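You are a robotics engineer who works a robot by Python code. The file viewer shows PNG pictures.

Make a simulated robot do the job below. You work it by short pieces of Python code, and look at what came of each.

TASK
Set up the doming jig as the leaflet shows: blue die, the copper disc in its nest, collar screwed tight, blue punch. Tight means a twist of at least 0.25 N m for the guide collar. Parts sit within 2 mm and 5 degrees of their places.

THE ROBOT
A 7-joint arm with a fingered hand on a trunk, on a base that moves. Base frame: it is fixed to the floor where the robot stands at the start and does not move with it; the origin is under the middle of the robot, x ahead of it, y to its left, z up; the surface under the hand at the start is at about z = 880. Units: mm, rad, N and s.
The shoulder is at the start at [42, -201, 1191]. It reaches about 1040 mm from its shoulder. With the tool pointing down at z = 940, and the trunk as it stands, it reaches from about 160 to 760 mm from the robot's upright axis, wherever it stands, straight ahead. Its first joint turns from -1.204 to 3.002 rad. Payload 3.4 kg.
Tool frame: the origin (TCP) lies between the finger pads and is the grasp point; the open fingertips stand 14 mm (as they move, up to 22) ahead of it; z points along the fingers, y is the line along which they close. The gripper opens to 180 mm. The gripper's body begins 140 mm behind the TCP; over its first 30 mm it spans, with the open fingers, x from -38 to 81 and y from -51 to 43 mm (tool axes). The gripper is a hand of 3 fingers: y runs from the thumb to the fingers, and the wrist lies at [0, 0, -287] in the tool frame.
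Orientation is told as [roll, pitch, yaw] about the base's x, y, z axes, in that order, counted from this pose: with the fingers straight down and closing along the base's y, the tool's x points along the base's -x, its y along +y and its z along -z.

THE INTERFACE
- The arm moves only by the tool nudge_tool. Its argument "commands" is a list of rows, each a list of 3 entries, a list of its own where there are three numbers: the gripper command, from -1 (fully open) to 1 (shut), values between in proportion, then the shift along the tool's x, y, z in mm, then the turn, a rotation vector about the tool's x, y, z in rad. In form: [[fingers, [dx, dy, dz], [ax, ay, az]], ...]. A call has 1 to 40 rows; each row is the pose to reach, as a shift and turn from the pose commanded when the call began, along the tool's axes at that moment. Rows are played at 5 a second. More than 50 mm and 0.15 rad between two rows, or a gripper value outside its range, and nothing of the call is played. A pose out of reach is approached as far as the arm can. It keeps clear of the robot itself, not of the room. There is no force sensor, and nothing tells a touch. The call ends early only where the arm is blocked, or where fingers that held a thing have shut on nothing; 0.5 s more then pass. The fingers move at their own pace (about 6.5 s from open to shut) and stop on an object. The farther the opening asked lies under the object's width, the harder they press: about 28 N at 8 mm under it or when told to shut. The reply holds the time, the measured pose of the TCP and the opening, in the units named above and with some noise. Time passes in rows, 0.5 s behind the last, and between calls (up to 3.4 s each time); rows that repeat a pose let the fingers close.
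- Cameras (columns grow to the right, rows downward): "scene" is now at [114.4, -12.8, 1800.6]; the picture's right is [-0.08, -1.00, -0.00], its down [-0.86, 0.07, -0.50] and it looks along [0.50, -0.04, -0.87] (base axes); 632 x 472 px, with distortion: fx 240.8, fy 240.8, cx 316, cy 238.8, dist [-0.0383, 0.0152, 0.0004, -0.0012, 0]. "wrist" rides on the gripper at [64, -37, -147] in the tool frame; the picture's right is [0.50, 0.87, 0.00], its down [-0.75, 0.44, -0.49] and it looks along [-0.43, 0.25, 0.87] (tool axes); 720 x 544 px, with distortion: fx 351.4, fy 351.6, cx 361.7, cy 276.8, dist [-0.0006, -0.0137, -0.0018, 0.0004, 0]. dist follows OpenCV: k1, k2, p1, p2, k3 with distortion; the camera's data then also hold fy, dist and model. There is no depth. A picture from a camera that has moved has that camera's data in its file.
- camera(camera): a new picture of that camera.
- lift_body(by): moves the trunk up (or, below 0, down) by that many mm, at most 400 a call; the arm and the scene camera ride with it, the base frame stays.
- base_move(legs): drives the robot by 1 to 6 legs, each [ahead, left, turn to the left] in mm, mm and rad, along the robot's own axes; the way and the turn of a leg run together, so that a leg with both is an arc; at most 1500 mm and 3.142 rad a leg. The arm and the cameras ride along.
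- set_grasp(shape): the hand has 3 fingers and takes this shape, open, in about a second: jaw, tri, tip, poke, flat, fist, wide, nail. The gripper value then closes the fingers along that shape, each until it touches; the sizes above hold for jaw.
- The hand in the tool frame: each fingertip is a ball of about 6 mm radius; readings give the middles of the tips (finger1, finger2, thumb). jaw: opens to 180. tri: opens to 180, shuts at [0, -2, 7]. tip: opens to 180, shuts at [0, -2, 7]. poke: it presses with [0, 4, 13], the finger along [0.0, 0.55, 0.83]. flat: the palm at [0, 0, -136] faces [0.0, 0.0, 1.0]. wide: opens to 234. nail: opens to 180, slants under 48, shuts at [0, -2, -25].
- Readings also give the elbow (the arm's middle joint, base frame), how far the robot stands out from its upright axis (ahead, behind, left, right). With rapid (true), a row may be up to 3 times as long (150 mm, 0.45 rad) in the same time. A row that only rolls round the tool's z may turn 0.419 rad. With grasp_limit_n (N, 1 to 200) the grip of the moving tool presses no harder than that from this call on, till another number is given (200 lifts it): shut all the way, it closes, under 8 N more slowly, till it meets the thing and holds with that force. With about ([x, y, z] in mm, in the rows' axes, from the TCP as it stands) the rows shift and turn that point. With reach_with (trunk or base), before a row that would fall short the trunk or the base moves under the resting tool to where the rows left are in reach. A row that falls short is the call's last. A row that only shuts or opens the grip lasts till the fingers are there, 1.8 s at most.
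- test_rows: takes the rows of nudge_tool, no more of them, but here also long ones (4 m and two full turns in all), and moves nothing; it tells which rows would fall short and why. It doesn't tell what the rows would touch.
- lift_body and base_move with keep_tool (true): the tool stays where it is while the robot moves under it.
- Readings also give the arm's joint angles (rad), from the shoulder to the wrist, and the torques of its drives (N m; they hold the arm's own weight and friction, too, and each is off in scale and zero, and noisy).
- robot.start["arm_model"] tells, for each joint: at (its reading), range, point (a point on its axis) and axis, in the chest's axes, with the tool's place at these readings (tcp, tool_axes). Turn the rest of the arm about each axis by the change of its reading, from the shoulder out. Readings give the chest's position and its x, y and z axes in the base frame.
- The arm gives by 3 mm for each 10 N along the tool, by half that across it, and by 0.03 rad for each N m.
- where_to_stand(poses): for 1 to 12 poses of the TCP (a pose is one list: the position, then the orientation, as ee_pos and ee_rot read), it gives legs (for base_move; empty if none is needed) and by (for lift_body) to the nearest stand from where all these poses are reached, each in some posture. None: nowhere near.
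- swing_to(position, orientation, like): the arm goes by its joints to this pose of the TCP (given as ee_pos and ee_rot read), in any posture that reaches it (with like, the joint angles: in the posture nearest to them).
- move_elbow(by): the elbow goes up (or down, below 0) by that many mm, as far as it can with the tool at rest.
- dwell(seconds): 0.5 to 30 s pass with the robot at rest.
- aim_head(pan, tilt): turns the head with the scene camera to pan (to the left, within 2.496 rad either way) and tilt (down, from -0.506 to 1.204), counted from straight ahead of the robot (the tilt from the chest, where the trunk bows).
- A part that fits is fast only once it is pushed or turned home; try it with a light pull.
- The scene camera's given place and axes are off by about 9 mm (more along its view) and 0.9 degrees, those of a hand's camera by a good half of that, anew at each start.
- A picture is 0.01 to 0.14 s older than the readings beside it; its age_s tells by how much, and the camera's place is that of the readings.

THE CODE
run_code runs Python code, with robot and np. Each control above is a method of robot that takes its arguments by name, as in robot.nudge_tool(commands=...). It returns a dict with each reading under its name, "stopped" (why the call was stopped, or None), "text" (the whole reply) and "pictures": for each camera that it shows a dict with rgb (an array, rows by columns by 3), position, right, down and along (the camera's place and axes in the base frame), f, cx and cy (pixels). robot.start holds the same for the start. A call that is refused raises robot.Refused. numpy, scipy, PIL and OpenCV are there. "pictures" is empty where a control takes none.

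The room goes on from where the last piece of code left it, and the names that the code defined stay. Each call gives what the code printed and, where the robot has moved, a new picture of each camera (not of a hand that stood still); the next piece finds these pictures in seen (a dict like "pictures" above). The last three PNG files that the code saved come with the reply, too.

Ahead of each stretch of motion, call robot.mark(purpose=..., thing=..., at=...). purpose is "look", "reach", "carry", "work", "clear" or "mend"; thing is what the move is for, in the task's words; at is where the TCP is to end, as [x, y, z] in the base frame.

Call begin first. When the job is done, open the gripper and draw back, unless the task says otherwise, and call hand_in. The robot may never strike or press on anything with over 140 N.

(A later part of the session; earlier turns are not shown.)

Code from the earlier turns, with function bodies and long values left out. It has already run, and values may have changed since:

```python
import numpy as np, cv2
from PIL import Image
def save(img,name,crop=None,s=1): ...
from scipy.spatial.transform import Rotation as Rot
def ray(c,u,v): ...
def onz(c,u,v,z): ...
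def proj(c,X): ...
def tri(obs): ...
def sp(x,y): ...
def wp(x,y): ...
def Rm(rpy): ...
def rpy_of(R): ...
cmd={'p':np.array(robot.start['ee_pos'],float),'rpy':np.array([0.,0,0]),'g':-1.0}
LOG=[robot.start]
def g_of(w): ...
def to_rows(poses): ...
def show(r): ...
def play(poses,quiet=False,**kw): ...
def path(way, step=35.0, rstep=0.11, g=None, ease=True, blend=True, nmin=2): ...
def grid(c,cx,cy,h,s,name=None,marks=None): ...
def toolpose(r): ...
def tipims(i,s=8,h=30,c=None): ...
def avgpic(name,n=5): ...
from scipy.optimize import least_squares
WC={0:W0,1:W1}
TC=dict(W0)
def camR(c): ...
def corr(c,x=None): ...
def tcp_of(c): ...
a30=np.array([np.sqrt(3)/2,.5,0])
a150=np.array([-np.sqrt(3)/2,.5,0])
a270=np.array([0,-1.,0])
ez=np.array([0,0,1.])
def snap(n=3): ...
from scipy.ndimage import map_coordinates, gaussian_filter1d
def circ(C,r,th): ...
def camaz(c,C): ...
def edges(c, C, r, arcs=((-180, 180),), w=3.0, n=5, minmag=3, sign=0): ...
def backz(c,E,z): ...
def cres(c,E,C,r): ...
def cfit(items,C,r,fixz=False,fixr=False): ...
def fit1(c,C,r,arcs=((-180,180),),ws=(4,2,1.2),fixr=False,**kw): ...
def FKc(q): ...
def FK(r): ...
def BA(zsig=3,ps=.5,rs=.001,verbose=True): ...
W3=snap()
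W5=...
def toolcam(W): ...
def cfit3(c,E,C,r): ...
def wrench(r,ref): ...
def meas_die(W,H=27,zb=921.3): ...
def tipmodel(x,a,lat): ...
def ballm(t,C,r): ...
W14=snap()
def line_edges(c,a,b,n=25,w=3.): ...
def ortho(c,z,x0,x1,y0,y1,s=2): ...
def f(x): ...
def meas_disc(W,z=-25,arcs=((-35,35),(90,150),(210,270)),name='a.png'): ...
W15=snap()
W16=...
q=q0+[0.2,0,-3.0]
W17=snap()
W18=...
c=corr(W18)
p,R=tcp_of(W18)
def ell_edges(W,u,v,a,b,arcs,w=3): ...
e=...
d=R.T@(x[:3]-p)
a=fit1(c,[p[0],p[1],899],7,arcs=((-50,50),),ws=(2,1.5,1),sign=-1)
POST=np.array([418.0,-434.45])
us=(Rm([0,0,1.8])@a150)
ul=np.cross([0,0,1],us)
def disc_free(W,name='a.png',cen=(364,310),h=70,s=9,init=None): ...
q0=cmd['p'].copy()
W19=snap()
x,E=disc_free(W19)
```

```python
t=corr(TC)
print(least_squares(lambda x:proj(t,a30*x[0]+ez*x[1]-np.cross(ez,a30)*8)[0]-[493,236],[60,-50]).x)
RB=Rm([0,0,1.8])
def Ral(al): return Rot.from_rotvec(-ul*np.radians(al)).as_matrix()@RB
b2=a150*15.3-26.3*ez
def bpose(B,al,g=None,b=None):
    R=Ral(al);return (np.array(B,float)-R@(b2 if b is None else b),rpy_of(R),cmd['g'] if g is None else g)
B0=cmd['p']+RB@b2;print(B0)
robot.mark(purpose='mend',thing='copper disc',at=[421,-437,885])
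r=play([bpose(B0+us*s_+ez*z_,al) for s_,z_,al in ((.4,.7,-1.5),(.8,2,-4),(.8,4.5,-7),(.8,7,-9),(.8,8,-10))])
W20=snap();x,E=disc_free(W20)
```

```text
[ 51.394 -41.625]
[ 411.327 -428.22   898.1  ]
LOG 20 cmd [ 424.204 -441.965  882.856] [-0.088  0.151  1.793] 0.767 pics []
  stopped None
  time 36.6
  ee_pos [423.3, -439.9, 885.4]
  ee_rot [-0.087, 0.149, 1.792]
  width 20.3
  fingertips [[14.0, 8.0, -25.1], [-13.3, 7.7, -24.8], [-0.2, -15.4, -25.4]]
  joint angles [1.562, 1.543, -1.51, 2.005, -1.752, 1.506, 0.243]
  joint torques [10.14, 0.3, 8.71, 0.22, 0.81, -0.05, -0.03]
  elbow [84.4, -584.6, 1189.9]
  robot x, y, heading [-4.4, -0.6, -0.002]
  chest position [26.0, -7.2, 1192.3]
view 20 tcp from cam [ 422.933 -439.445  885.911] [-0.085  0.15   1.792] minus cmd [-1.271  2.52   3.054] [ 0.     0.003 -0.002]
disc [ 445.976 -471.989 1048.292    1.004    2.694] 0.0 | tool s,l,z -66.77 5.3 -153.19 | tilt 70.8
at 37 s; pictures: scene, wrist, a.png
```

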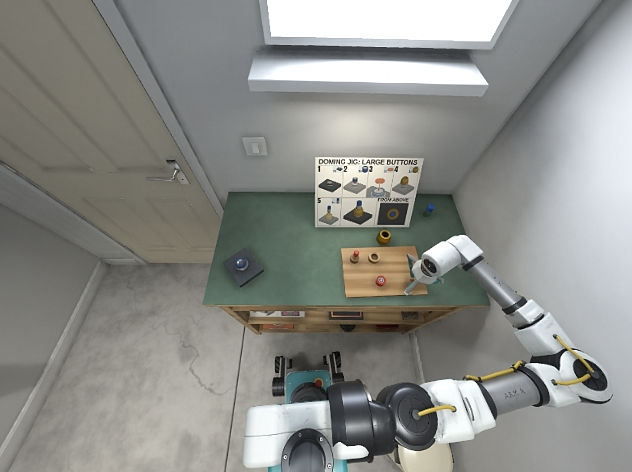

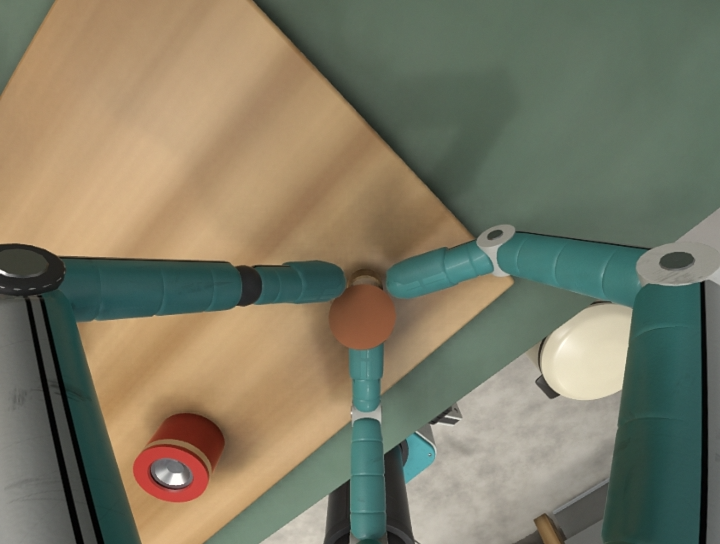

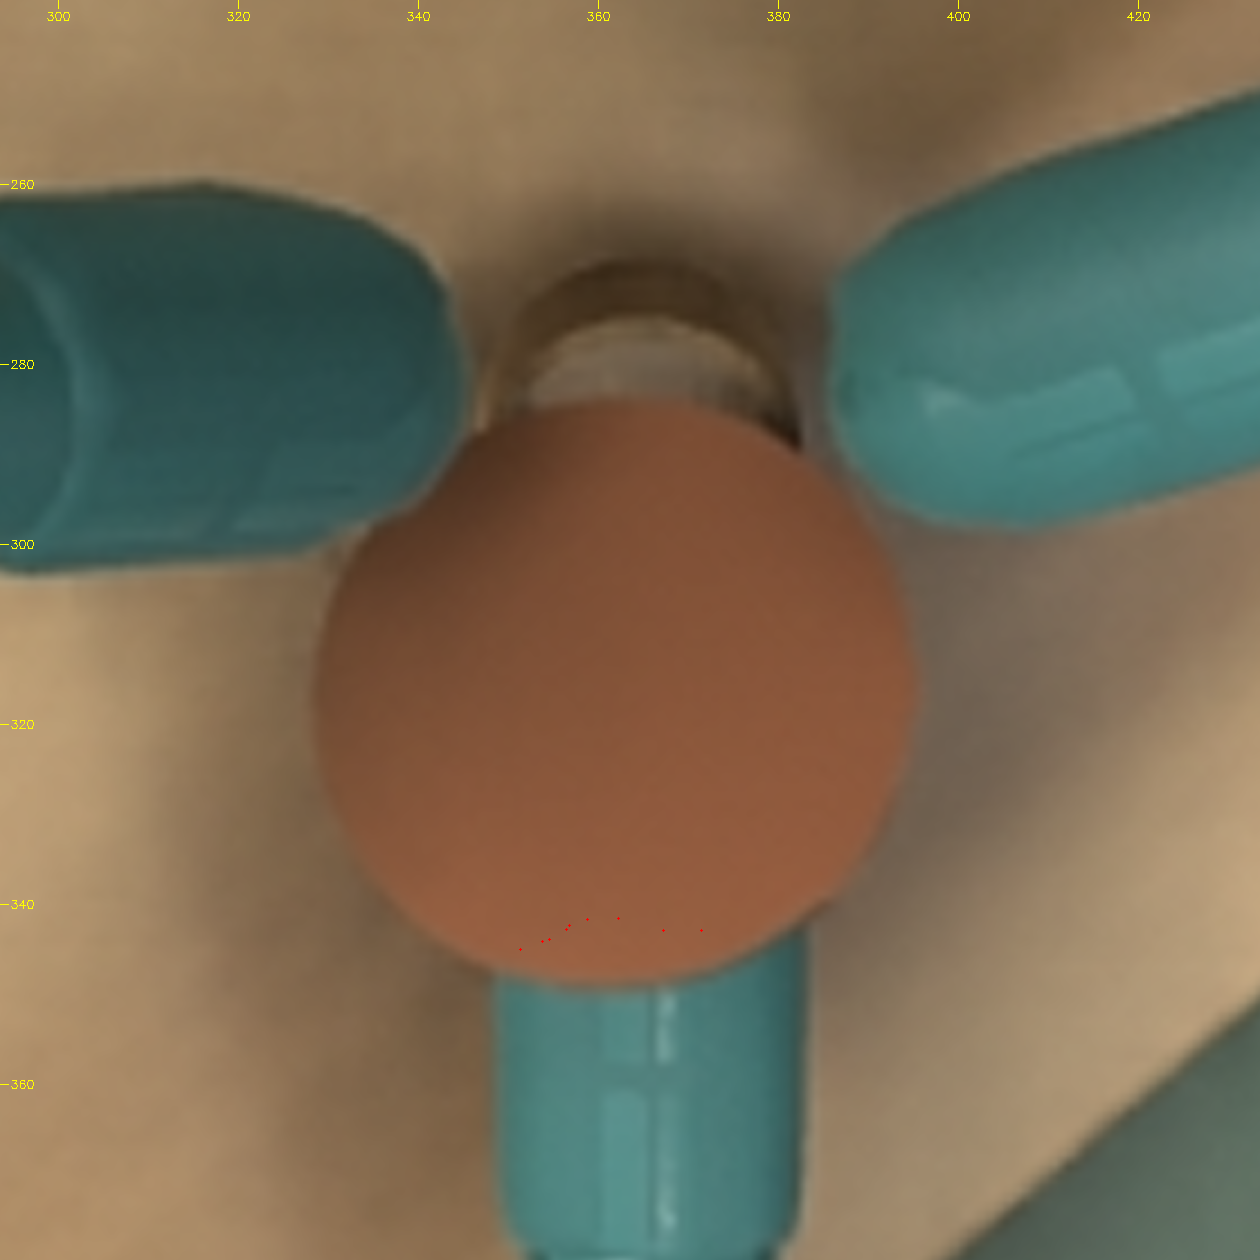

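```python
def cfit3b(c,E,C,r,n0):
    K=np.array([[c['f'],0,c['cx']],[0,c['fy'],c['cy']],[0,0,1]])
    p=cv2.undistortPoints(np.array(E,float).reshape(-1,1,2),K,np.array(c['dist']))[:,0]
    d=np.outer(p[:,0],c['right'])+np.outer(p[:,1],c['down'])+c['along'];o=c['position']
    def f(x):
        n=np.array([x[3],x[4],1.]);X=o+d*(((x[:3]-o)@n)/(d@n))[:,None];return np.linalg.norm(X-x[:3],axis=1)-r
    s=least_squares(f,np.r_[C,n0[:2]],loss='soft_l1',f_scale=.1,x_scale=[1,1,1,.05,.05]);return s.x,np.median(np.abs(s.fun))
SL=np.stack([us,ul,ez])
def report(W,r,E,Pc):
    c=corr(W);p,R=tcp_of(W)
    for n0 in (-us*.1,-us*1.0,-us*.5+ul*.4,-us*.5-ul*.4):
        x,e=cfit3b(c,E,Pc+us*6+ez*8,14.03,n0);n=np.r_[x[3:],1];n/=np.linalg.norm(n);dn=-(ez-n*n[2]);dn/=np.linalg.norm(dn)
        B=p+R@np.array(r['fingertips'][1])
        print('centre',SL@(x[:3]-Pc),'n',SL@n,'tilt',round(np.degrees(np.arccos(n[2])),1),'low',SL@(x[:3]+14*dn-Pc),'ball dist',round((x[:3]-B)@n,1),'d',round(14-(B-x[:3])@dn,1),round(e,3))
    print('balls',[(SL@(p+R@np.array(f)-Pc)).round(1) for f in r['fingertips']])
def postc(W):
    c=corr(W);a=fit1(c,[*POST,898.3],8,arcs=((-50,50),),ws=(3,1.5,1),sign=-1,fixr=True);return a
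E20=ell_edges(W20,362,316.5,33.5,32.8,((-15,295),))
c=corr(W20);print(onz(c,365.3,274.6,898.3)+us*8, onz(corr(W18),364.8,280.3,898.3)+us*8,onz(corr(W19),364,286.7,898.3)+us*8)
Pc=onz(c,365.3,274.6,898.3)+us*8+ez;report(W20,LOG[20],E20,Pc)
E19=ell_edges(W19,364,331.3,34.5,34,((0,360),))
report(W19,LOG[19],E19,onz(corr(W19),364,286.7,898.3)+us*8+ez)
grid(W20,364,310,60,9,'a.png',marks=E20);
Sx=avgpic('scene',4);grid(Sx,412,280,24,15,'b.png');
```

```text
[ 417.802 -434.118  898.3  ] [ 418.239 -434.566  898.3  ] [ 417.895 -434.     898.3  ]
centre [ 6.385 -1.555 11.175] n [-0.196  0.133  0.972] tilt 13.7 low [-4.875  6.074  7.858] ball dist 3.6 d 17.1 0.047
centre [ 5.813 -1.902 10.916] n [-0.636 -0.137  0.76 ] tilt 40.6 low [-4.583 -4.14   1.81 ] ball dist 6.1 d 17.2 0.048
centre [ 6.385 -1.555 11.175] n [-0.196  0.133  0.972] tilt 13.7 low [-4.875  6.074  7.858] ball dist 3.6 d 17.1 0.047
centre [ 5.813 -1.902 10.916] n [-0.636 -0.137  0.76 ] tilt 40.6 low [-4.583 -4.14   1.81 ] ball dist 6.1 d 17.2 0.048
balls [array([-11.1,  13.8,  12.8]), array([12. , -0.2,  8.4]), array([-10.5, -13.6,  12.9])]
centre [ 8.456 -0.178  6.996] n [-0.373 -0.093  0.923] tilt 22.6 low [-4.087 -3.297  1.617] ball dist 6.6 d 14.5 0.036
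centre [7.89  0.052 6.556] n [-0.805  0.083  0.587] tilt 54.0 low [-0.288  0.897 -4.776] ball dist 5.8 d 11.5 0.036
centre [ 8.456 -0.178  6.996] n [-0.373 -0.093  0.923] tilt 22.6 low [-4.087 -3.297  1.617] ball dist 6.6 d 14.5 0.036
centre [ 8.456 -0.178  6.996] n [-0.373 -0.093  0.923] tilt 22.6 low [-4.087 -3.297  1.617] ball dist 6.6 d 14.5 0.036
balls [array([-11.3,  13.9,  -0.1]), array([11.2,  1. ,  1.1]), array([-11.3, -13.4,   0.4])]
at 37 s; pictures: a.png, b.png
```

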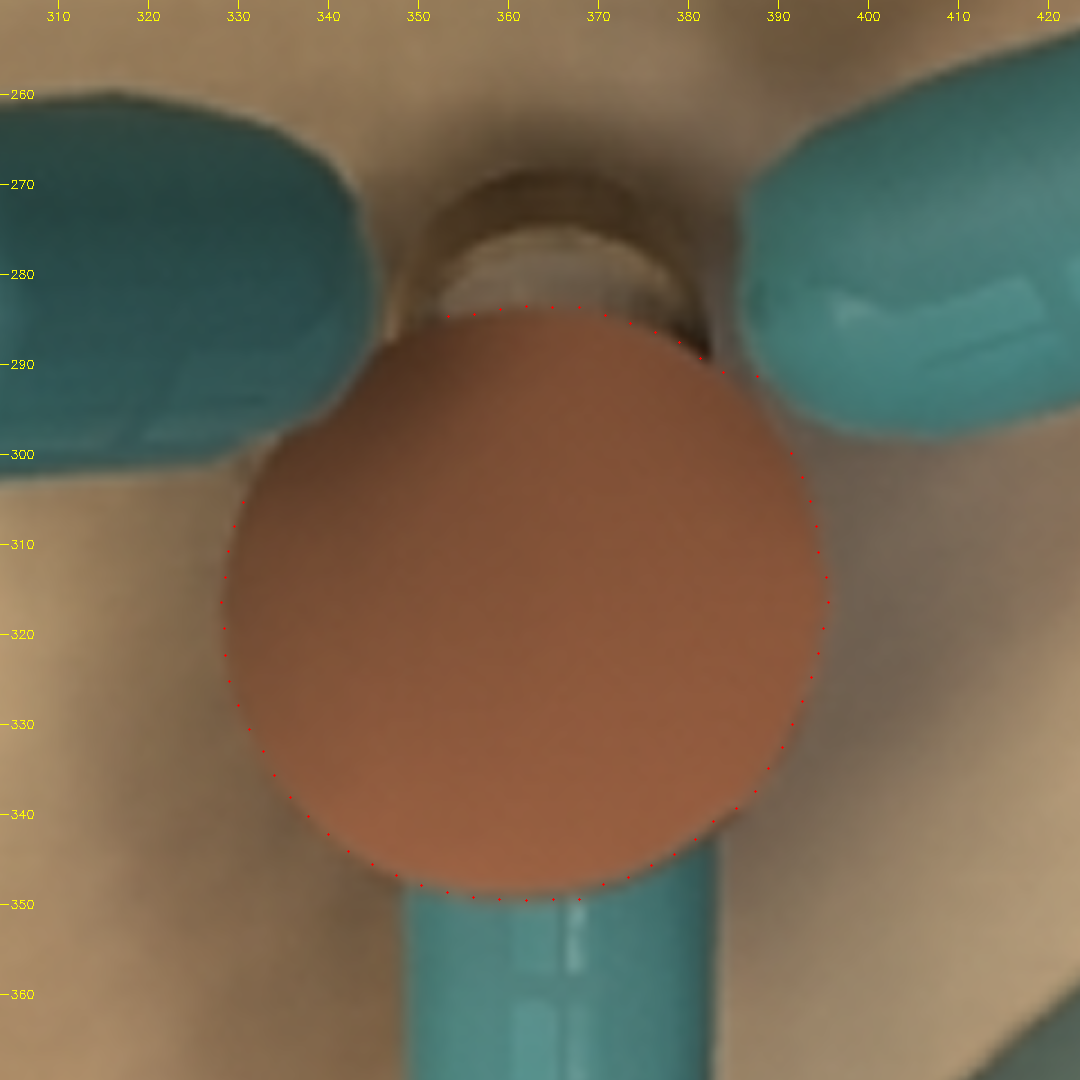

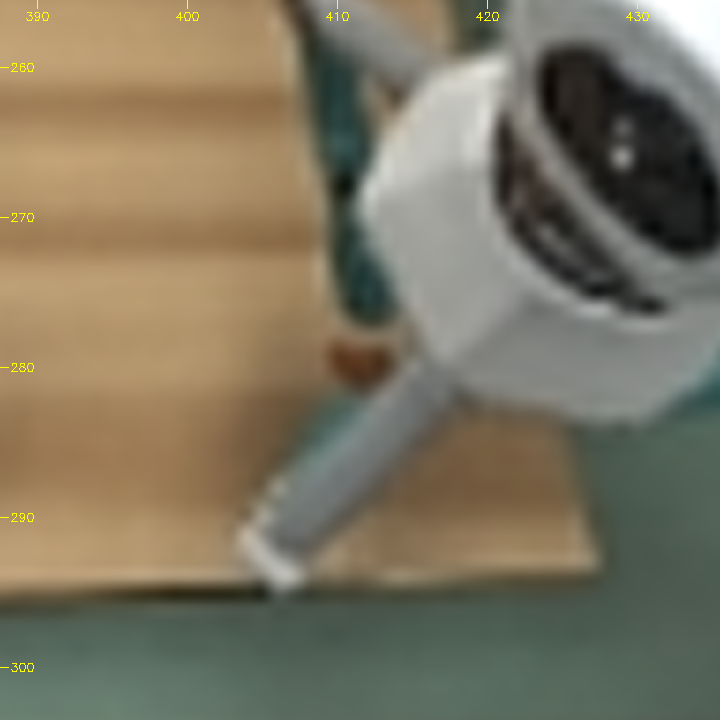

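```python
def disc_edges(W,cen=(364,315),h=75):
    img=cv2.GaussianBlur(W['rgb'],(0,0),.7).astype(float)+1
    k=(img[...,0]-img[...,1])/np.maximum(img[...,0]-img[...,2],1)
    m=((k>.52)&(img[...,0]/img[...,1]>1.25))|((img[...,0]>235)&(img[...,1]>170))
    mask=np.zeros_like(m);mask[cen[1]-h:cen[1]+h,cen[0]-h:cen[0]+h]=1
    m=cv2.morphologyEx((m&mask).astype(np.uint8),cv2.MORPH_OPEN,np.ones((5,5)))
    cs,_=cv2.findContours(m,cv2.RETR_EXTERNAL,cv2.CHAIN_APPROX_NONE);ct=max(cs,key=cv2.contourArea)
    el=cv2.fitEllipse(cv2.convexHull(ct));img=W['rgb'].astype(float)
    for w in (3,1.5):
        (u,v),(a,b),an=el;an=np.radians(an);Rr=np.array([[np.cos(an),-np.sin(an)],[np.sin(an),np.cos(an)]]);E=[];s=np.arange(-w-2,w+2.01,.1)
        for th in np.radians(np.arange(0,360,5)):
            q=np.array([u,v])+Rr@[a/2*np.cos(th),b/2*np.sin(th)];n=Rr@[b*np.cos(th),a*np.sin(th)];n/=np.linalg.norm(n);xy=q+np.outer(s,n)
            pr=np.stack([map_coordinates(img[:,:,j],[xy[:,1],xy[:,0]],order=1) for j in range(3)],1)
            g=np.linalg.norm(gaussian_filter1d(pr,5,axis=0,order=1),axis=1)[20:-20];j=np.argmax(g)
            if 0<j<len(g)-1: E.append(xy[j+20])
        E=np.array(E);el=cv2.fitEllipse(E.astype(np.float32))
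    return E
def post_look():
    W=snap();E=disc_edges(W);grid(W,364,310,70,8,'a.png',marks=E)
    report(W,LOG[-1],E,np.array([418,-434.2,899.6]));return W
robot.mark(purpose='mend',thing='copper disc',at=[422,-441,885])
q0=cmd['p'].copy();g=g_of(38)
r=play([(q0+ul*l_,cmd['rpy'],g) for l_ in (.8,1.4,1.7)])
W21=post_look()
```

```text
LOG 21 cmd [ 422.964 -443.127  882.856] [-0.088  0.151  1.793] 0.578 pics []
  stopped None
  time 37.7
  ee_pos [422.2, -440.5, 885.6]
  ee_rot [-0.087, 0.149, 1.792]
  width 37.8
  fingertips [[22.6, 11.8, -25.6], [-21.8, 12.7, -25.5], [0.4, -24.6, -25.3]]
  joint angles [1.562, 1.546, -1.51, 2.005, -1.752, 1.504, 0.239]
  joint torques [8.96, 0.43, 8.5, 1.0, 0.76, -0.29, -0.07]
  elbow [81.5, -585.3, 1189.9]
  robot x, y, heading [-4.4, -0.6, -0.002]
  chest position [25.9, -7.3, 1192.3]
view 21 tcp from cam [ 422.171 -439.808  885.336] [-0.087  0.148  1.792] minus cmd [-0.793  3.319  2.48 ] [ 0.003  0.001 -0.002]
centre [ 8.477 -1.868  7.431] n [-0.425 -0.077  0.902] tilt 25.6 low [-3.953 -4.108  1.391] ball dist 6.9 d 26.3 0.031
centre [ 8.446 -1.649  7.422] n [-0.446  0.09   0.89 ] tilt 27.1 low [-3.771  0.826  1.049] ball dist 6.7 d 25.2 0.03
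centre [ 8.446 -1.649  7.422] n [-0.446  0.09   0.89 ] tilt 27.1 low [-3.771  0.826  1.049] ball dist 6.7 d 25.2 0.03
centre [ 8.477 -1.868  7.431] n [-0.425 -0.077  0.902] tilt 25.6 low [-3.953 -4.108  1.391] ball dist 6.9 d 26.3 0.031
balls [array([-16. ,  22.3,  13.3]), array([22.3,  0.9,  6.5]), array([-15.1, -20.3,  12.8])]
at 38 s; pictures: scene, wrist, a.png
```

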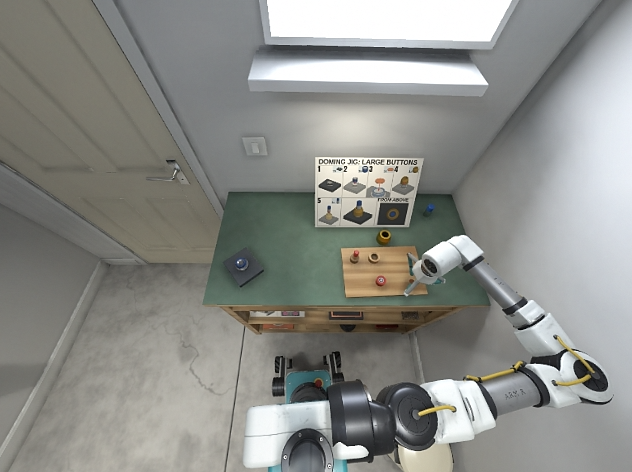

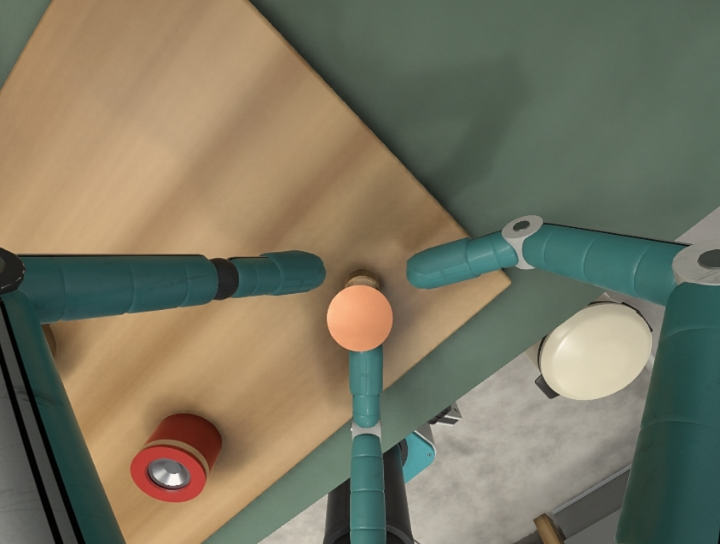

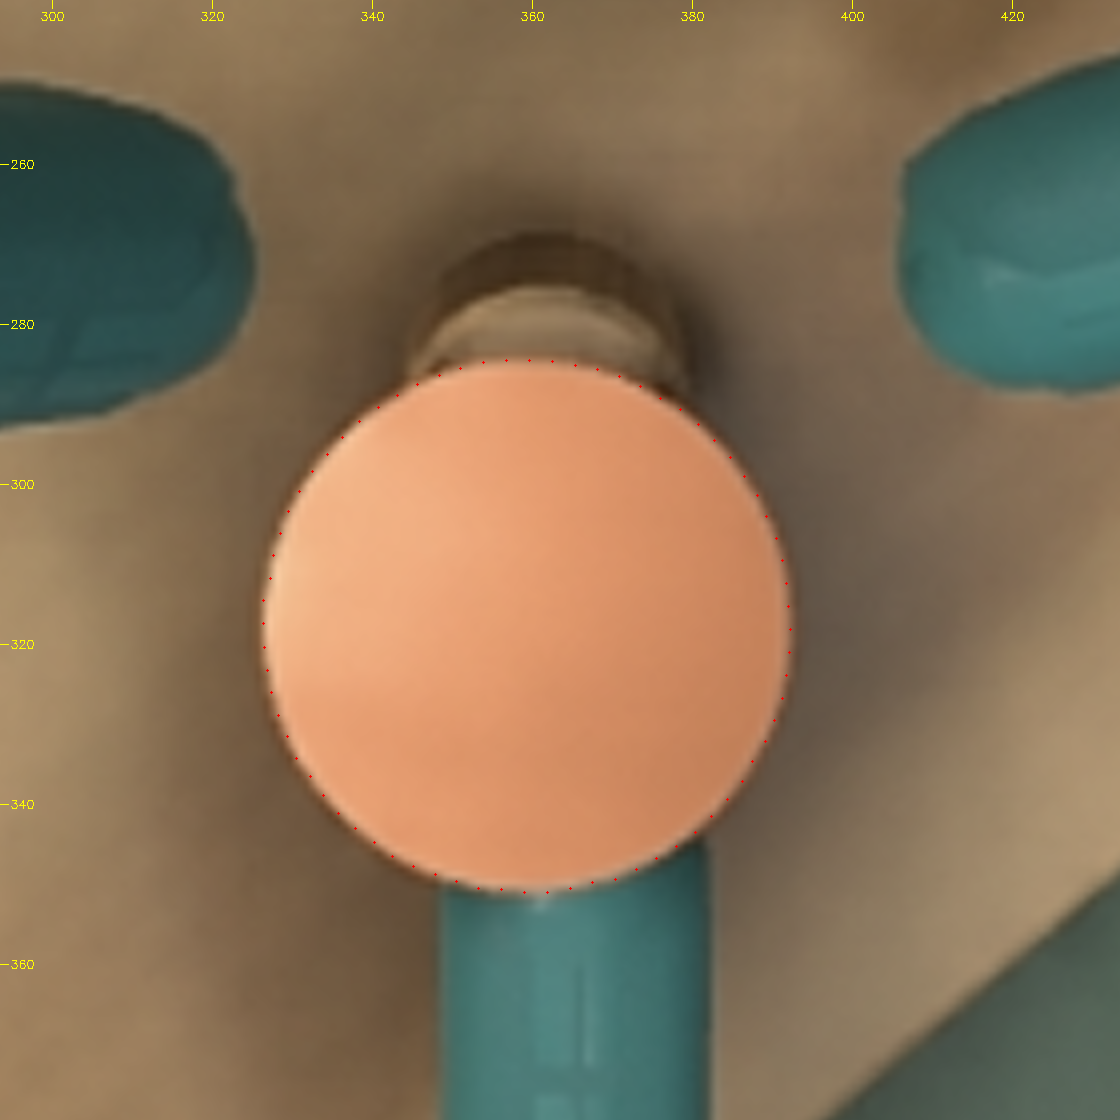

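```python
b2=a150*25.1-25.5*ez
Bc=cmd['p']+Rm(cmd['rpy'])@b2      # = post coords (22.3,0.9,6.5)
O=Bc-(us*22.3+ul*0.9+ez*6.5)
def bp(s_,l_,z_,al,g=None): return bpose(O+us*s_+ul*l_+ez*z_,al,g)
r=play([bp(22.5,.9,5.8,-8.5),bp(22.9,.9,4.5,-6),bp(23.3,.9,3,-3),bp(23.8,.9,1.5,-1),bp(24.6,1,0.2,0),bp(25.2,1,-.8,0)])
W22=post_look()
```

```text
LOG 22 cmd [ 418.141 -438.126  870.81 ] [0.  0.  1.8] 0.578 pics []
  stopped None
  time 39.4
  ee_pos [417.2, -435.6, 872.8]
  ee_rot [-0.001, -0.003, 1.798]
  width 38.3
  fingertips [[22.6, 11.8, -25.6], [-21.8, 12.7, -25.5], [0.4, -24.6, -25.3]]
  joint angles [1.531, 1.52, -1.524, 1.873, -1.602, 1.508, 0.124]
  joint torques [9.49, 1.48, 8.81, 0.32, 0.98, -0.24, -0.08]
  elbow [90.7, -582.1, 1185.8]
  robot x, y, heading [-4.4, -0.6, -0.002]
  chest position [26.2, -7.3, 1192.2]
view 22 tcp from cam [ 417.95  -436.917  872.972] [-0.002 -0.002  1.799] minus cmd [-0.191  1.209  2.162] [ 0.003 -0.002 -0.001]
centre [ 1.765 -0.62   7.121] n [-0.212  0.145  0.966] tilt 14.9 low [-9.423  6.989  3.523] ball dist 12.1 d 27.6 0.143
centre [ 0.716 -0.957  6.827] n [-0.844 -0.138  0.519] tilt 58.7 low [-6.454 -2.129 -5.14 ] ball dist 23.5 d 19.0 0.149
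centre [ 1.765 -0.62   7.121] n [-0.212  0.145  0.966] tilt 14.9 low [-9.423  6.989  3.523] ball dist 12.1 d 27.6 0.143
centre [ 1.765 -0.62   7.121] n [-0.212  0.145  0.966] tilt 14.9 low [-9.423  6.989  3.523] ball dist 12.1 d 27.6 0.143
balls [array([-15.6,  23.5,  -1.1]), array([23.3,  2.1, -1.1]), array([-14.6, -19.1,  -1.3])]
at 39 s; pictures: scene, wrist, a.png
```

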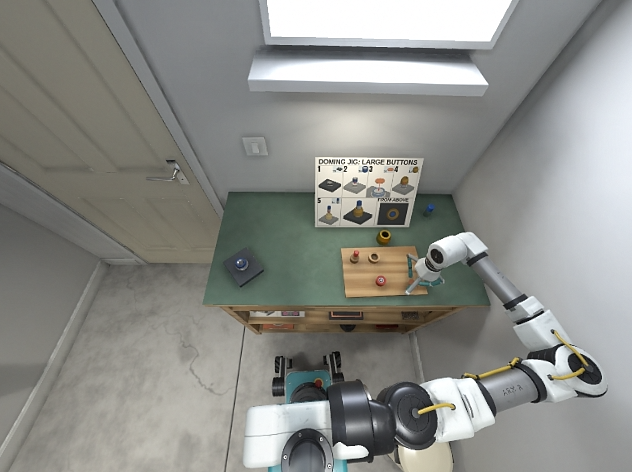

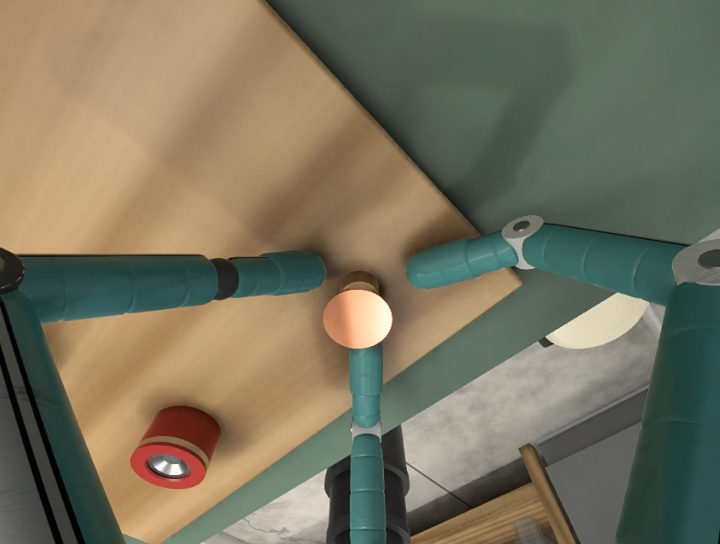

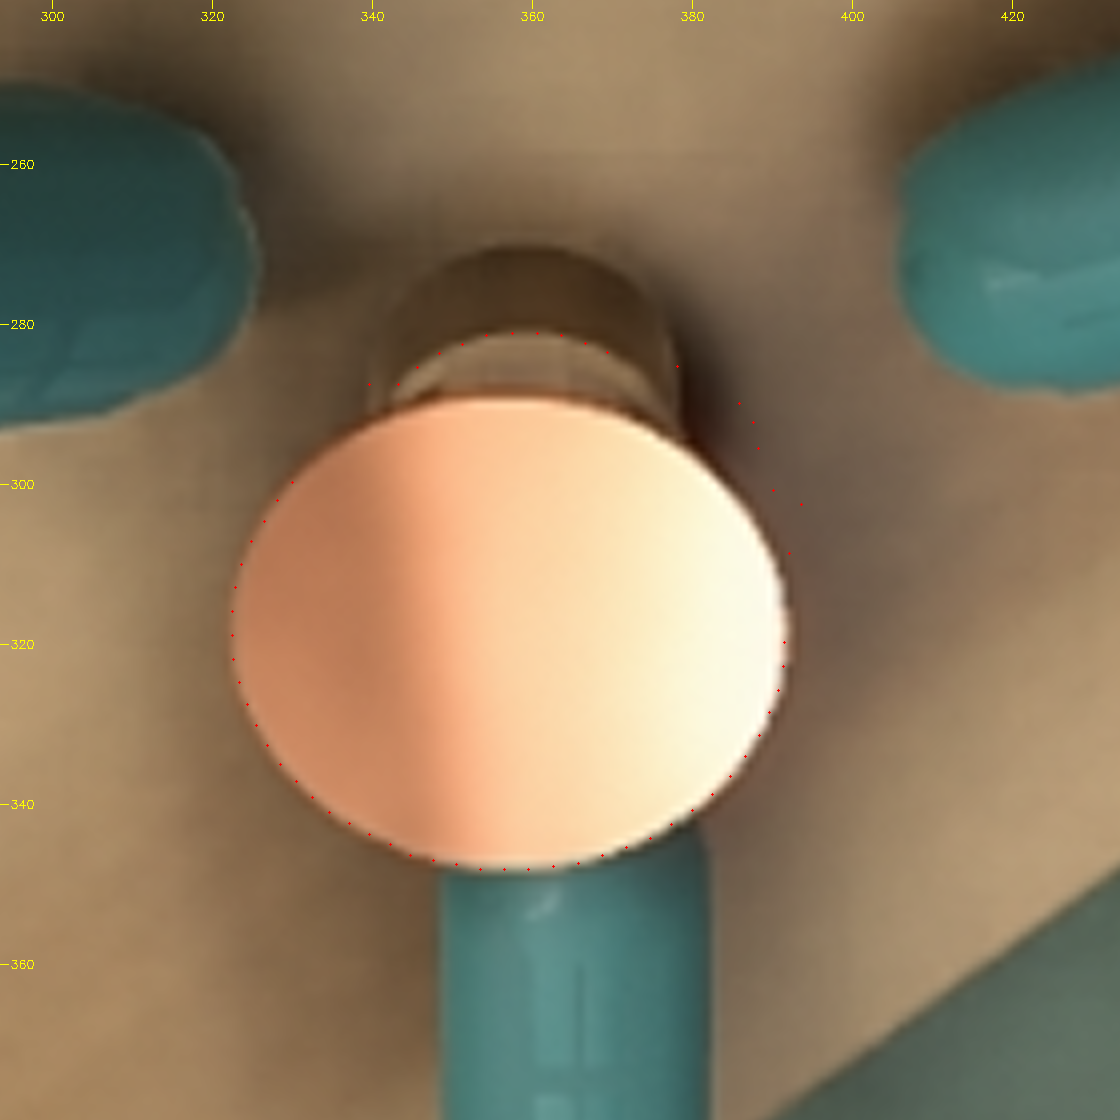

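```python
def refine_el(W,el,ws=(3,2,1.5)):
    img=W['rgb'].astype(float)
    for w in ws:
        (u,v),(a,b),an=el;an=np.radians(an);Rr=np.array([[np.cos(an),-np.sin(an)],[np.sin(an),np.cos(an)]]);E=[];s=np.arange(-w-2,w+2.01,.1)
        for th in np.radians(np.arange(0,360,5)):
            q=np.array([u,v])+Rr@[a/2*np.cos(th),b/2*np.sin(th)];n=Rr@[b*np.cos(th),a*np.sin(th)];n/=np.linalg.norm(n);xy=q+np.outer(s,n)
            pr=map_coordinates(img[:,:,0],[xy[:,1],xy[:,0]],order=1)
            g=-gaussian_filter1d(pr,5,order=1)[20:-20];j=np.argmax(g)
            if 0<j<len(g)-1 and g[j]>1: E.append(xy[j+20])
        E=np.array(E);el=cv2.fitEllipse(E.astype(np.float32))
    return E
def report(W,r,E,Pc):
    c=corr(W);p,R=tcp_of(W)
    x,e=cfit3b(c,E,Pc+us*6+ez*3,14.03,-us*.05);n=np.r_[x[3:],1];n/=np.linalg.norm(n);dn=-(ez-n*n[2]);dn/=np.linalg.norm(dn)
    print('centre',SL@(x[:3]-Pc),'n',SL@n,'tilt',round(np.degrees(np.arccos(n[2])),1),'low',SL@(x[:3]+14*dn-Pc),'high',SL@(x[:3]-14*dn-Pc),round(e,3))
    print('balls',[(SL@(p+R@np.array(f)-Pc)).round(1) for f in r['fingertips']])
E=refine_el(W22,((357.3,318.7),(69.5,59),0))
Pc=onz(corr(W22),358.7,281,898.3)+us*8+ez;print(Pc);report(W22,LOG[-1],E,Pc)
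```

```text
[ 419.25  -434.522  899.3  ]
centre [ 7.382 -0.759  3.805] n [-0.067 -0.011  0.998] tilt 3.9 low [-6.405 -3.002  2.856] high [21.168  1.485  4.754] 0.04
balls [array([-14.5,  24.2,  -0.8]), array([24.3,  2.8, -0.8]), array([-13.5, -18.4,  -1. ])]
at 39 s; pictures: none, as the robot has not moved
```

```python
r=play([bp(24.2,.85,-.8,0),bp(22.7,.6,-.9,0),bp(21.2,.4,-1.0,0),bp(20.2,.25,-1.1,0)])
W23=snap();grid(W23,364,310,70,8,'a.png');
```

```text
LOG 23 cmd [ 422.107 -441.262  870.51 ] [0.  0.  1.8] 0.578 pics []
  stopped None
  time 40.5
  ee_pos [420.4, -438.4, 872.4]
  ee_rot [-0.001, -0.003, 1.797]
  width 38.3
  fingertips [[22.6, 11.8, -25.6], [-21.8, 12.7, -25.5], [0.4, -24.6, -25.3]]
  joint angles [1.529, 1.515, -1.522, 1.859, -1.602, 1.508, 0.117]
  joint torques [9.76, 0.48, 8.95, 0.71, 0.85, -0.12, -0.11]
  elbow [96.8, -583.0, 1187.1]
  robot x, y, heading [-4.4, -0.6, -0.002]
  chest position [26.1, -7.4, 1192.2]
view 23 tcp from cam [ 419.812 -437.372  872.96 ] [-0.    -0.001  1.799] minus cmd [-2.295  3.89   2.449] [ 0.001  0.    -0.001]
at 41 s; pictures: scene, wrist, a.png
```

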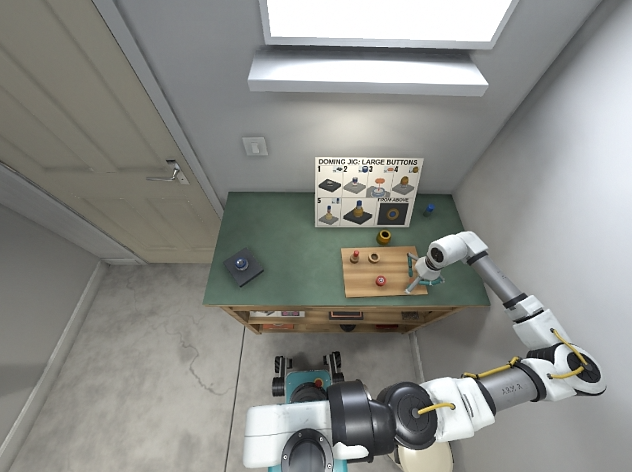

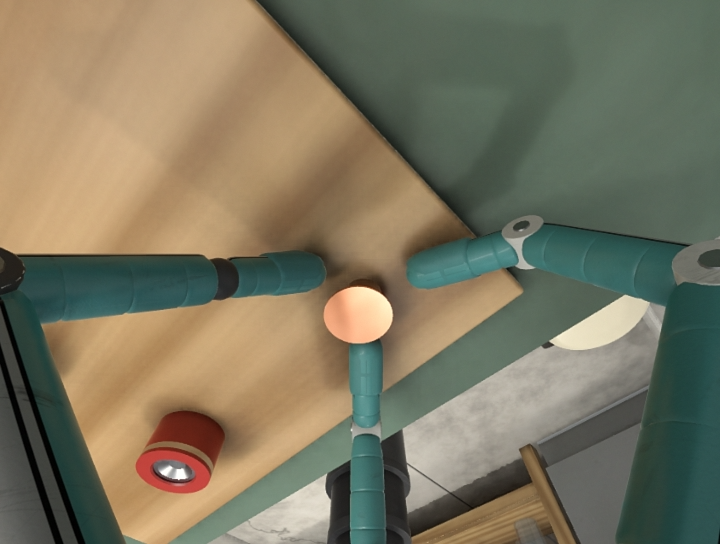

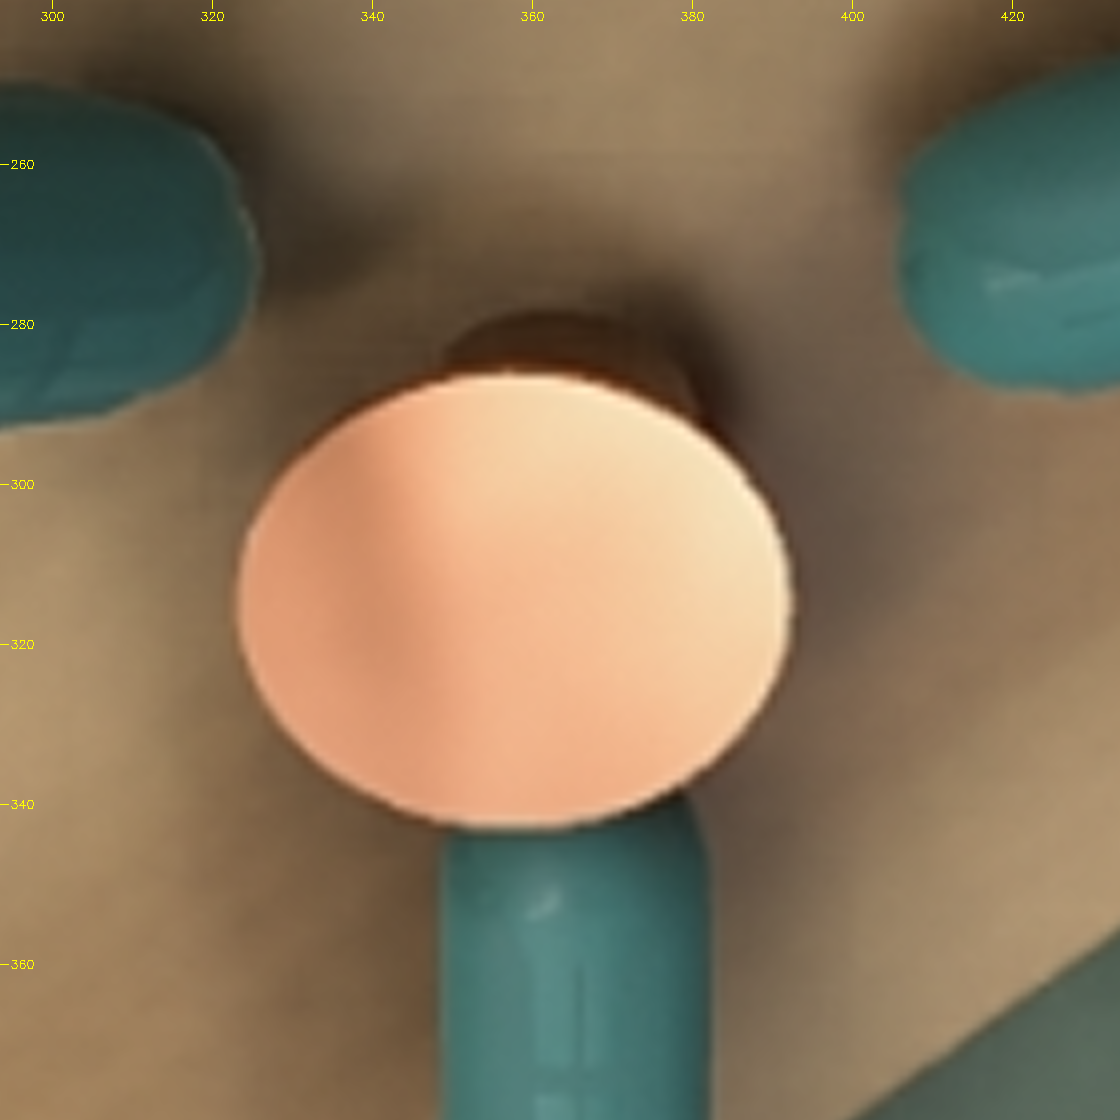

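```python
E23=refine_el(W23,((357.7,314.5),(69.5,57),0))
Pc=onz(corr(W23),362,278.2,888.6)+us*8;Pc[2]=899.3;print(Pc, onz(corr(W22),358.7,270,888.6)+us*8);report(W23,LOG[-1],E23,Pc)
for W,el in ((W23,((357.7,314.5),(69.5,57),0)),(W17,((364,301),(70,59),0)),(W15,((364,293.5),(69,58.5),0)),(W14,((364,290),(68.5,58.5),0))):
    E=refine_el(W,el);p,R=tcp_of(W);x,e=cfit3b(corr(W),E,Pc,14.03,[0,0]);d=R.T@(x[:3]-p);print(x,e,'tool s,l,z',d@a150,(x[:3]-p)@ul,d[2])
Image.fromarray(np.vstack([np.hstack([grid(W3,*a,24,10) for a in [(425,234),(365,320),(305,236)]]),np.hstack([grid(W5,*a,24,10) for a in [(412,240),(366,308),(320,244)]])])).save('a.png')
t=corr(TC)
print('jaw distal joint at w=34',least_squares(lambda x:proj(t,a30*x[0]+ez*x[1]-np.cross(ez,a30)*8)[0]-[470.5,227],[45,-25]).x)
```

```text
[ 417.314 -432.782  899.3  ] [ 419.121 -434.303  888.6  ]
centre [ 2.101 -1.797  2.663] n [-0.002  0.006  1.   ] tilt 0.3 low [-3.268 11.133  2.579] high [  7.469 -14.726   2.747] 0.039
balls [array([-18.7,  22.9,  -0.8]), array([20.2,  1.4, -0.8]), array([-17.7, -19.8,  -1. ])]
[ 417.189 -430.02   901.963   -0.002   -0.005] 0.03859031176558858 tool s,l,z 7.184134057287773 -3.1119205296062553 -28.9950199044303
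[ 417.514 -433.499  900.509    0.004   -0.011] 0.03729599003708106 tool s,l,z 1.4106108607532792 -0.5316635160015046 -27.679726736385994
[ 419.644 -434.582  901.473    0.001   -0.009] 0.04520131735283073 tool s,l,z -0.272809197007964 -0.5350287772559887 -24.72772521328218
[ 419.068 -433.934  900.489    0.005   -0.008] 0.039143693134662705 tool s,l,z -0.3486961025841605 -0.5995461893731402 -22.134621178699643
jaw distal joint at w=34 [ 47.54  -28.634]
at 41 s; pictures: a.png
```

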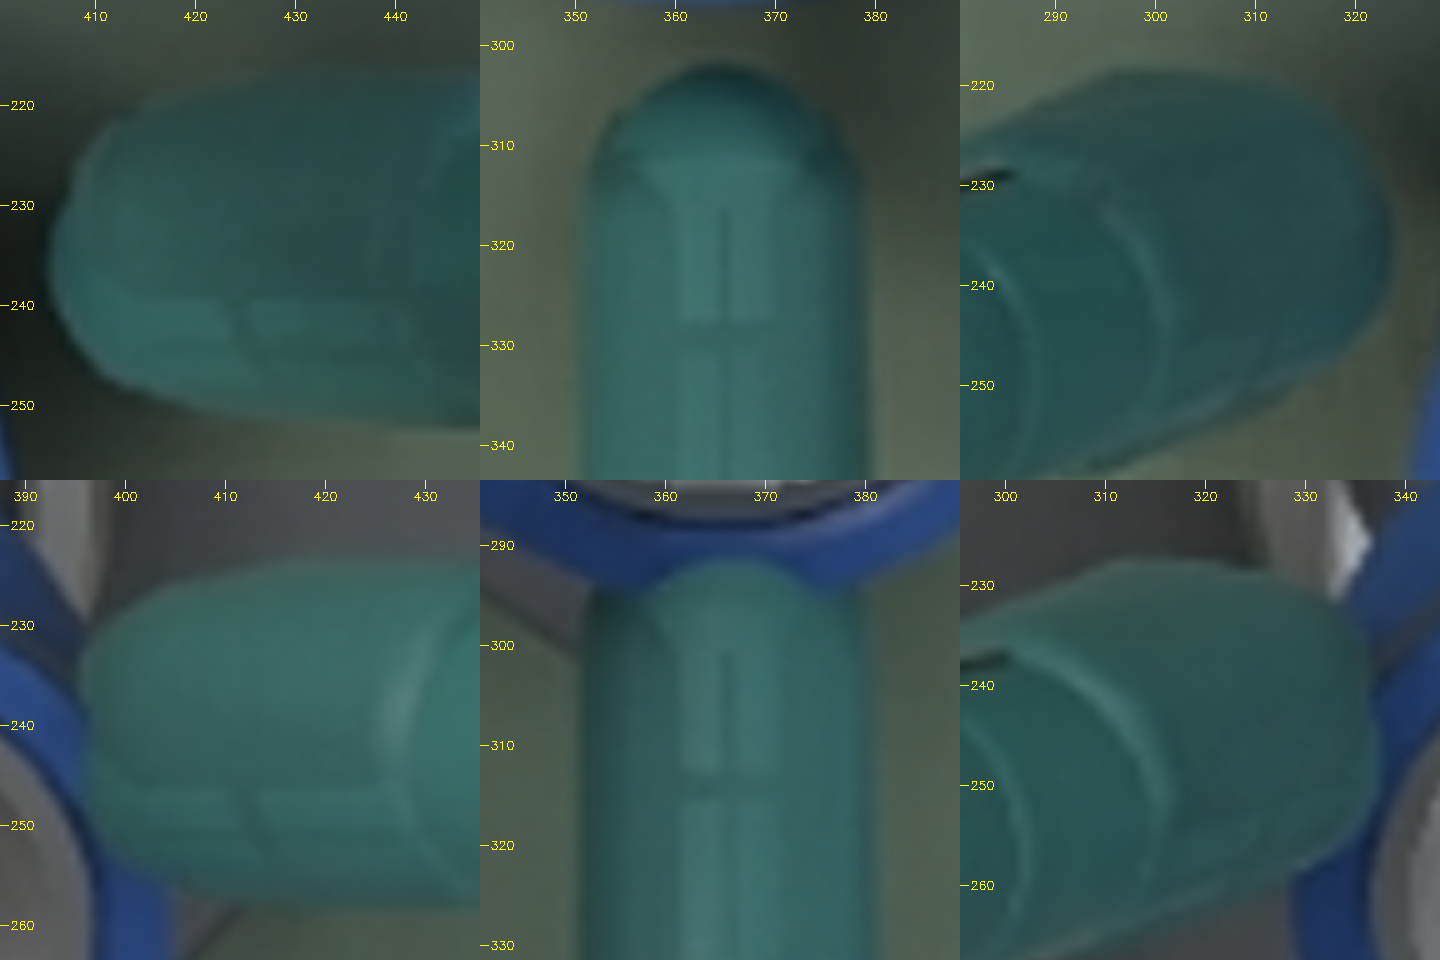

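```python
t=corr(TC)
def tipmask(W):
    im=W['rgb'].astype(float)+1;return np.clip(((im[...,2]-im[...,0])/(im[...,2]+im[...,0])+0.1)*3,0,1)
def tipfit(W,a,ang):
    # ball (r free) fitted to the tip outline over image angles ang
    m=tipmask(W);w=LOG[[k for k in WC if WC[k] is W][0]];x=np.array([w['width']/2+6,np.mean([f[2] for f in w['fingertips']])-1])
    for it in range(3):
        C=a*x[0]+ez*x[1];pc=proj(t,C)[0];rp=5.6*t['f']/((C-t['position'])@t['along']);E=[]
        for th in np.radians(np.arange(*ang,4)):
            n=np.array([np.cos(th),np.sin(th)]);s=np.arange(rp-5,rp+5,.1);xy=pc+np.outer(s,n)
            pr=np.stack([map_coordinates(W['rgb'][:,:,j].astype(float),[xy[:,1],xy[:,0]],order=1) for j in range(3)],1)
            g=np.linalg.norm(gaussian_filter1d(pr,5,axis=0,order=1),axis=1);E.append(xy[np.argmax(g)])
        D=np.array([ray(t,*e)[1] for e in E])
        f=lambda x:np.linalg.norm(np.cross(D,a*x[0]+ez*x[1]-t['position']),axis=1)-5.6
        s=least_squares(f,x,loss='soft_l1',f_scale=.1);x=s.x
    return x.round(2),round(float(np.std(s.fun)),2)
for i in (13,14,15,16,17,18,19,20,21,23):
    print(i,LOG[i]['width'],'thumb',tipfit(WC[i],a270,(-15,45)),'f1',tipfit(WC[i],a30,(135,180)))
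for i in (2,3,11): print(i,LOG[i]['width'],'thumb',tipfit(WC[i],a270,(-40,20)),'f1',tipfit(WC[i],a30,(160,215)))
def gam(im): return (255*(im/255.)**.6).astype(np.uint8)
Image.fromarray(gam(np.vstack([np.hstack([grid(W,*a,20,12) for a in [(400,282),(365,328),(332,282)]]) for W in (W15,W16)]))).save('a.png')
```

```text
13 39.9 thumb (array([ 25.42, -27.58]), 0.05) f1 (array([ 25.32, -27.  ]), 0.43)
14 39.9 thumb (array([ 25.43, -27.75]), 0.04) f1 (array([ 25.39, -27.13]), 0.06)
15 33.3 thumb (array([ 20.16, -26.28]), 0.47) f1 (array([ 19.23, -25.97]), 0.28)
16 24.4 thumb (array([ 16.35, -28.57]), 0.04) f1 (array([ 15.61, -30.44]), 0.06)
17 34.8 thumb (array([ 22.79, -27.15]), 0.1) f1 (array([ 22.61, -28.25]), 0.09)
18 15.4 thumb (array([ 11.91, -27.91]), 0.55) f1 (array([ 11.78, -28.05]), 0.64)
19 21.1 thumb (array([ 14.36, -32.13]), 0.42) f1 (array([ 14.68, -28.7 ]), 0.05)
20 20.3 thumb (array([ 15.35, -28.41]), 0.41) f1 (array([ 11.98, -18.5 ]), 1.05)
21 37.8 thumb (array([ 24.21, -27.59]), 0.04) f1 (array([ 24.18, -27.81]), 0.04)
23 38.3 thumb (array([ 23.97, -26.51]), 0.13) f1 (array([ 24.23, -28.06]), 0.03)
2 58.1 thumb (array([33.83,  4.57]), 0.08) f1 (array([33.37,  3.33]), 0.12)
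3 45.4 thumb (array([28.04,  3.77]), 0.54) f1 (array([28.1 ,  3.61]), 0.04)
11 51.6 thumb (array([30.8 ,  4.63]), 0.08) f1 (array([31.73,  4.72]), 0.07)
at 41 s; pictures: a.png
```

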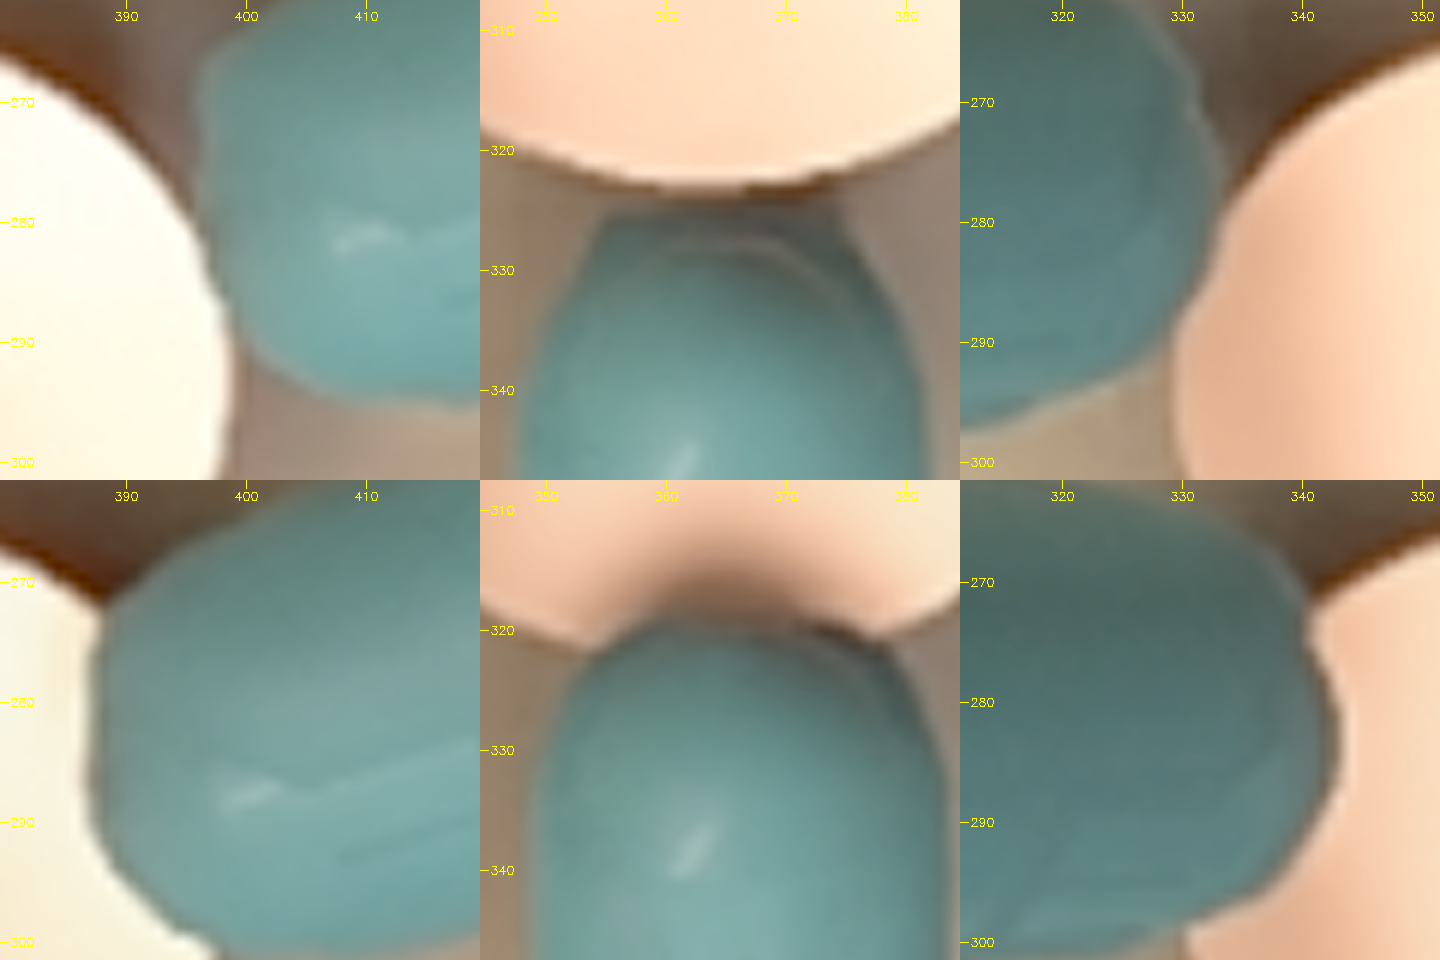

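```python
DC=cmd['p']+us*7.2-ul*3.1;DC[2]=0;print(DC)
robot.mark(purpose='mend',thing='copper disc',at=[417,-430,906])
g=cmd['g'];z0=cmd['p'][2];rp=np.array([0,0,1.8])
ps=[(cmd['p']+us*2.5-ul*.8,rp,g),(cmd['p']+us*5.5-ul*2.3,rp,g),(DC+ez*(z0+1),rp,g)]+[(DC+ez*(z0+d),rp,g) for d in (8,22,40,55,62)]
r=play(ps,quiet=True)
r=robot.set_grasp(shape='jaw');LOG.append(r);cmd['g']=-1;print(r['width'],r['fingertips'],r['ee_pos'])
g=g_of(37)
zs=z0+62-(z0+62-907)*np.linspace(0,1,28)[1:]**1.6
r=play([(DC+ez*z,rp,g) for z in zs],grasp_limit_n=200)
W26=snap();x,E=meas_disc(W26,z=7.5,arcs=((-180,180),),name=None);grid(W26,364,255,70,8,'a.png',marks=E);
```

```text
[ 419.447 -433.888    0.   ]
177.4 [[82.9, 47.6, 8.0], [-82.8, 48.2, 7.4], [0.2, -95.0, 7.0]] [419.2, -433.0, 933.2]
LOG 26 cmd [ 419.447 -433.888  907.   ] [0.  0.  1.8] 0.589 pics []
  stopped None
  time 51.4
  ee_pos [417.8, -432.1, 909.5]
  ee_rot [-0.001, -0.003, 1.797]
  width 35.7
  fingertips [[20.8, 12.0, 7.0], [-20.4, 12.5, 6.7], [-0.3, -25.2, 6.8]]
  joint angles [1.548, 1.513, -1.445, 1.878, -1.574, 1.599, 0.138]
  joint torques [9.9, 0.24, 8.52, 0.07, 0.85, -0.26, 0.01]
  elbow [97.1, -582.1, 1189.8]
  robot x, y, heading [-4.4, -0.6, -0.002]
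  chest position [26.2, -7.3, 1192.2]
view 26 tcp from cam [ 419.823 -431.631  908.798] [-0.002  0.     1.798] minus cmd [0.376 2.257 1.798] [ 0.    -0.002 -0.002]
disc [ 419.321 -430.83   901.426    0.       0.002] 0.05 in tool [-0.895  0.326  7.371] 72
at 51 s; pictures: scene, wrist, a.png
```

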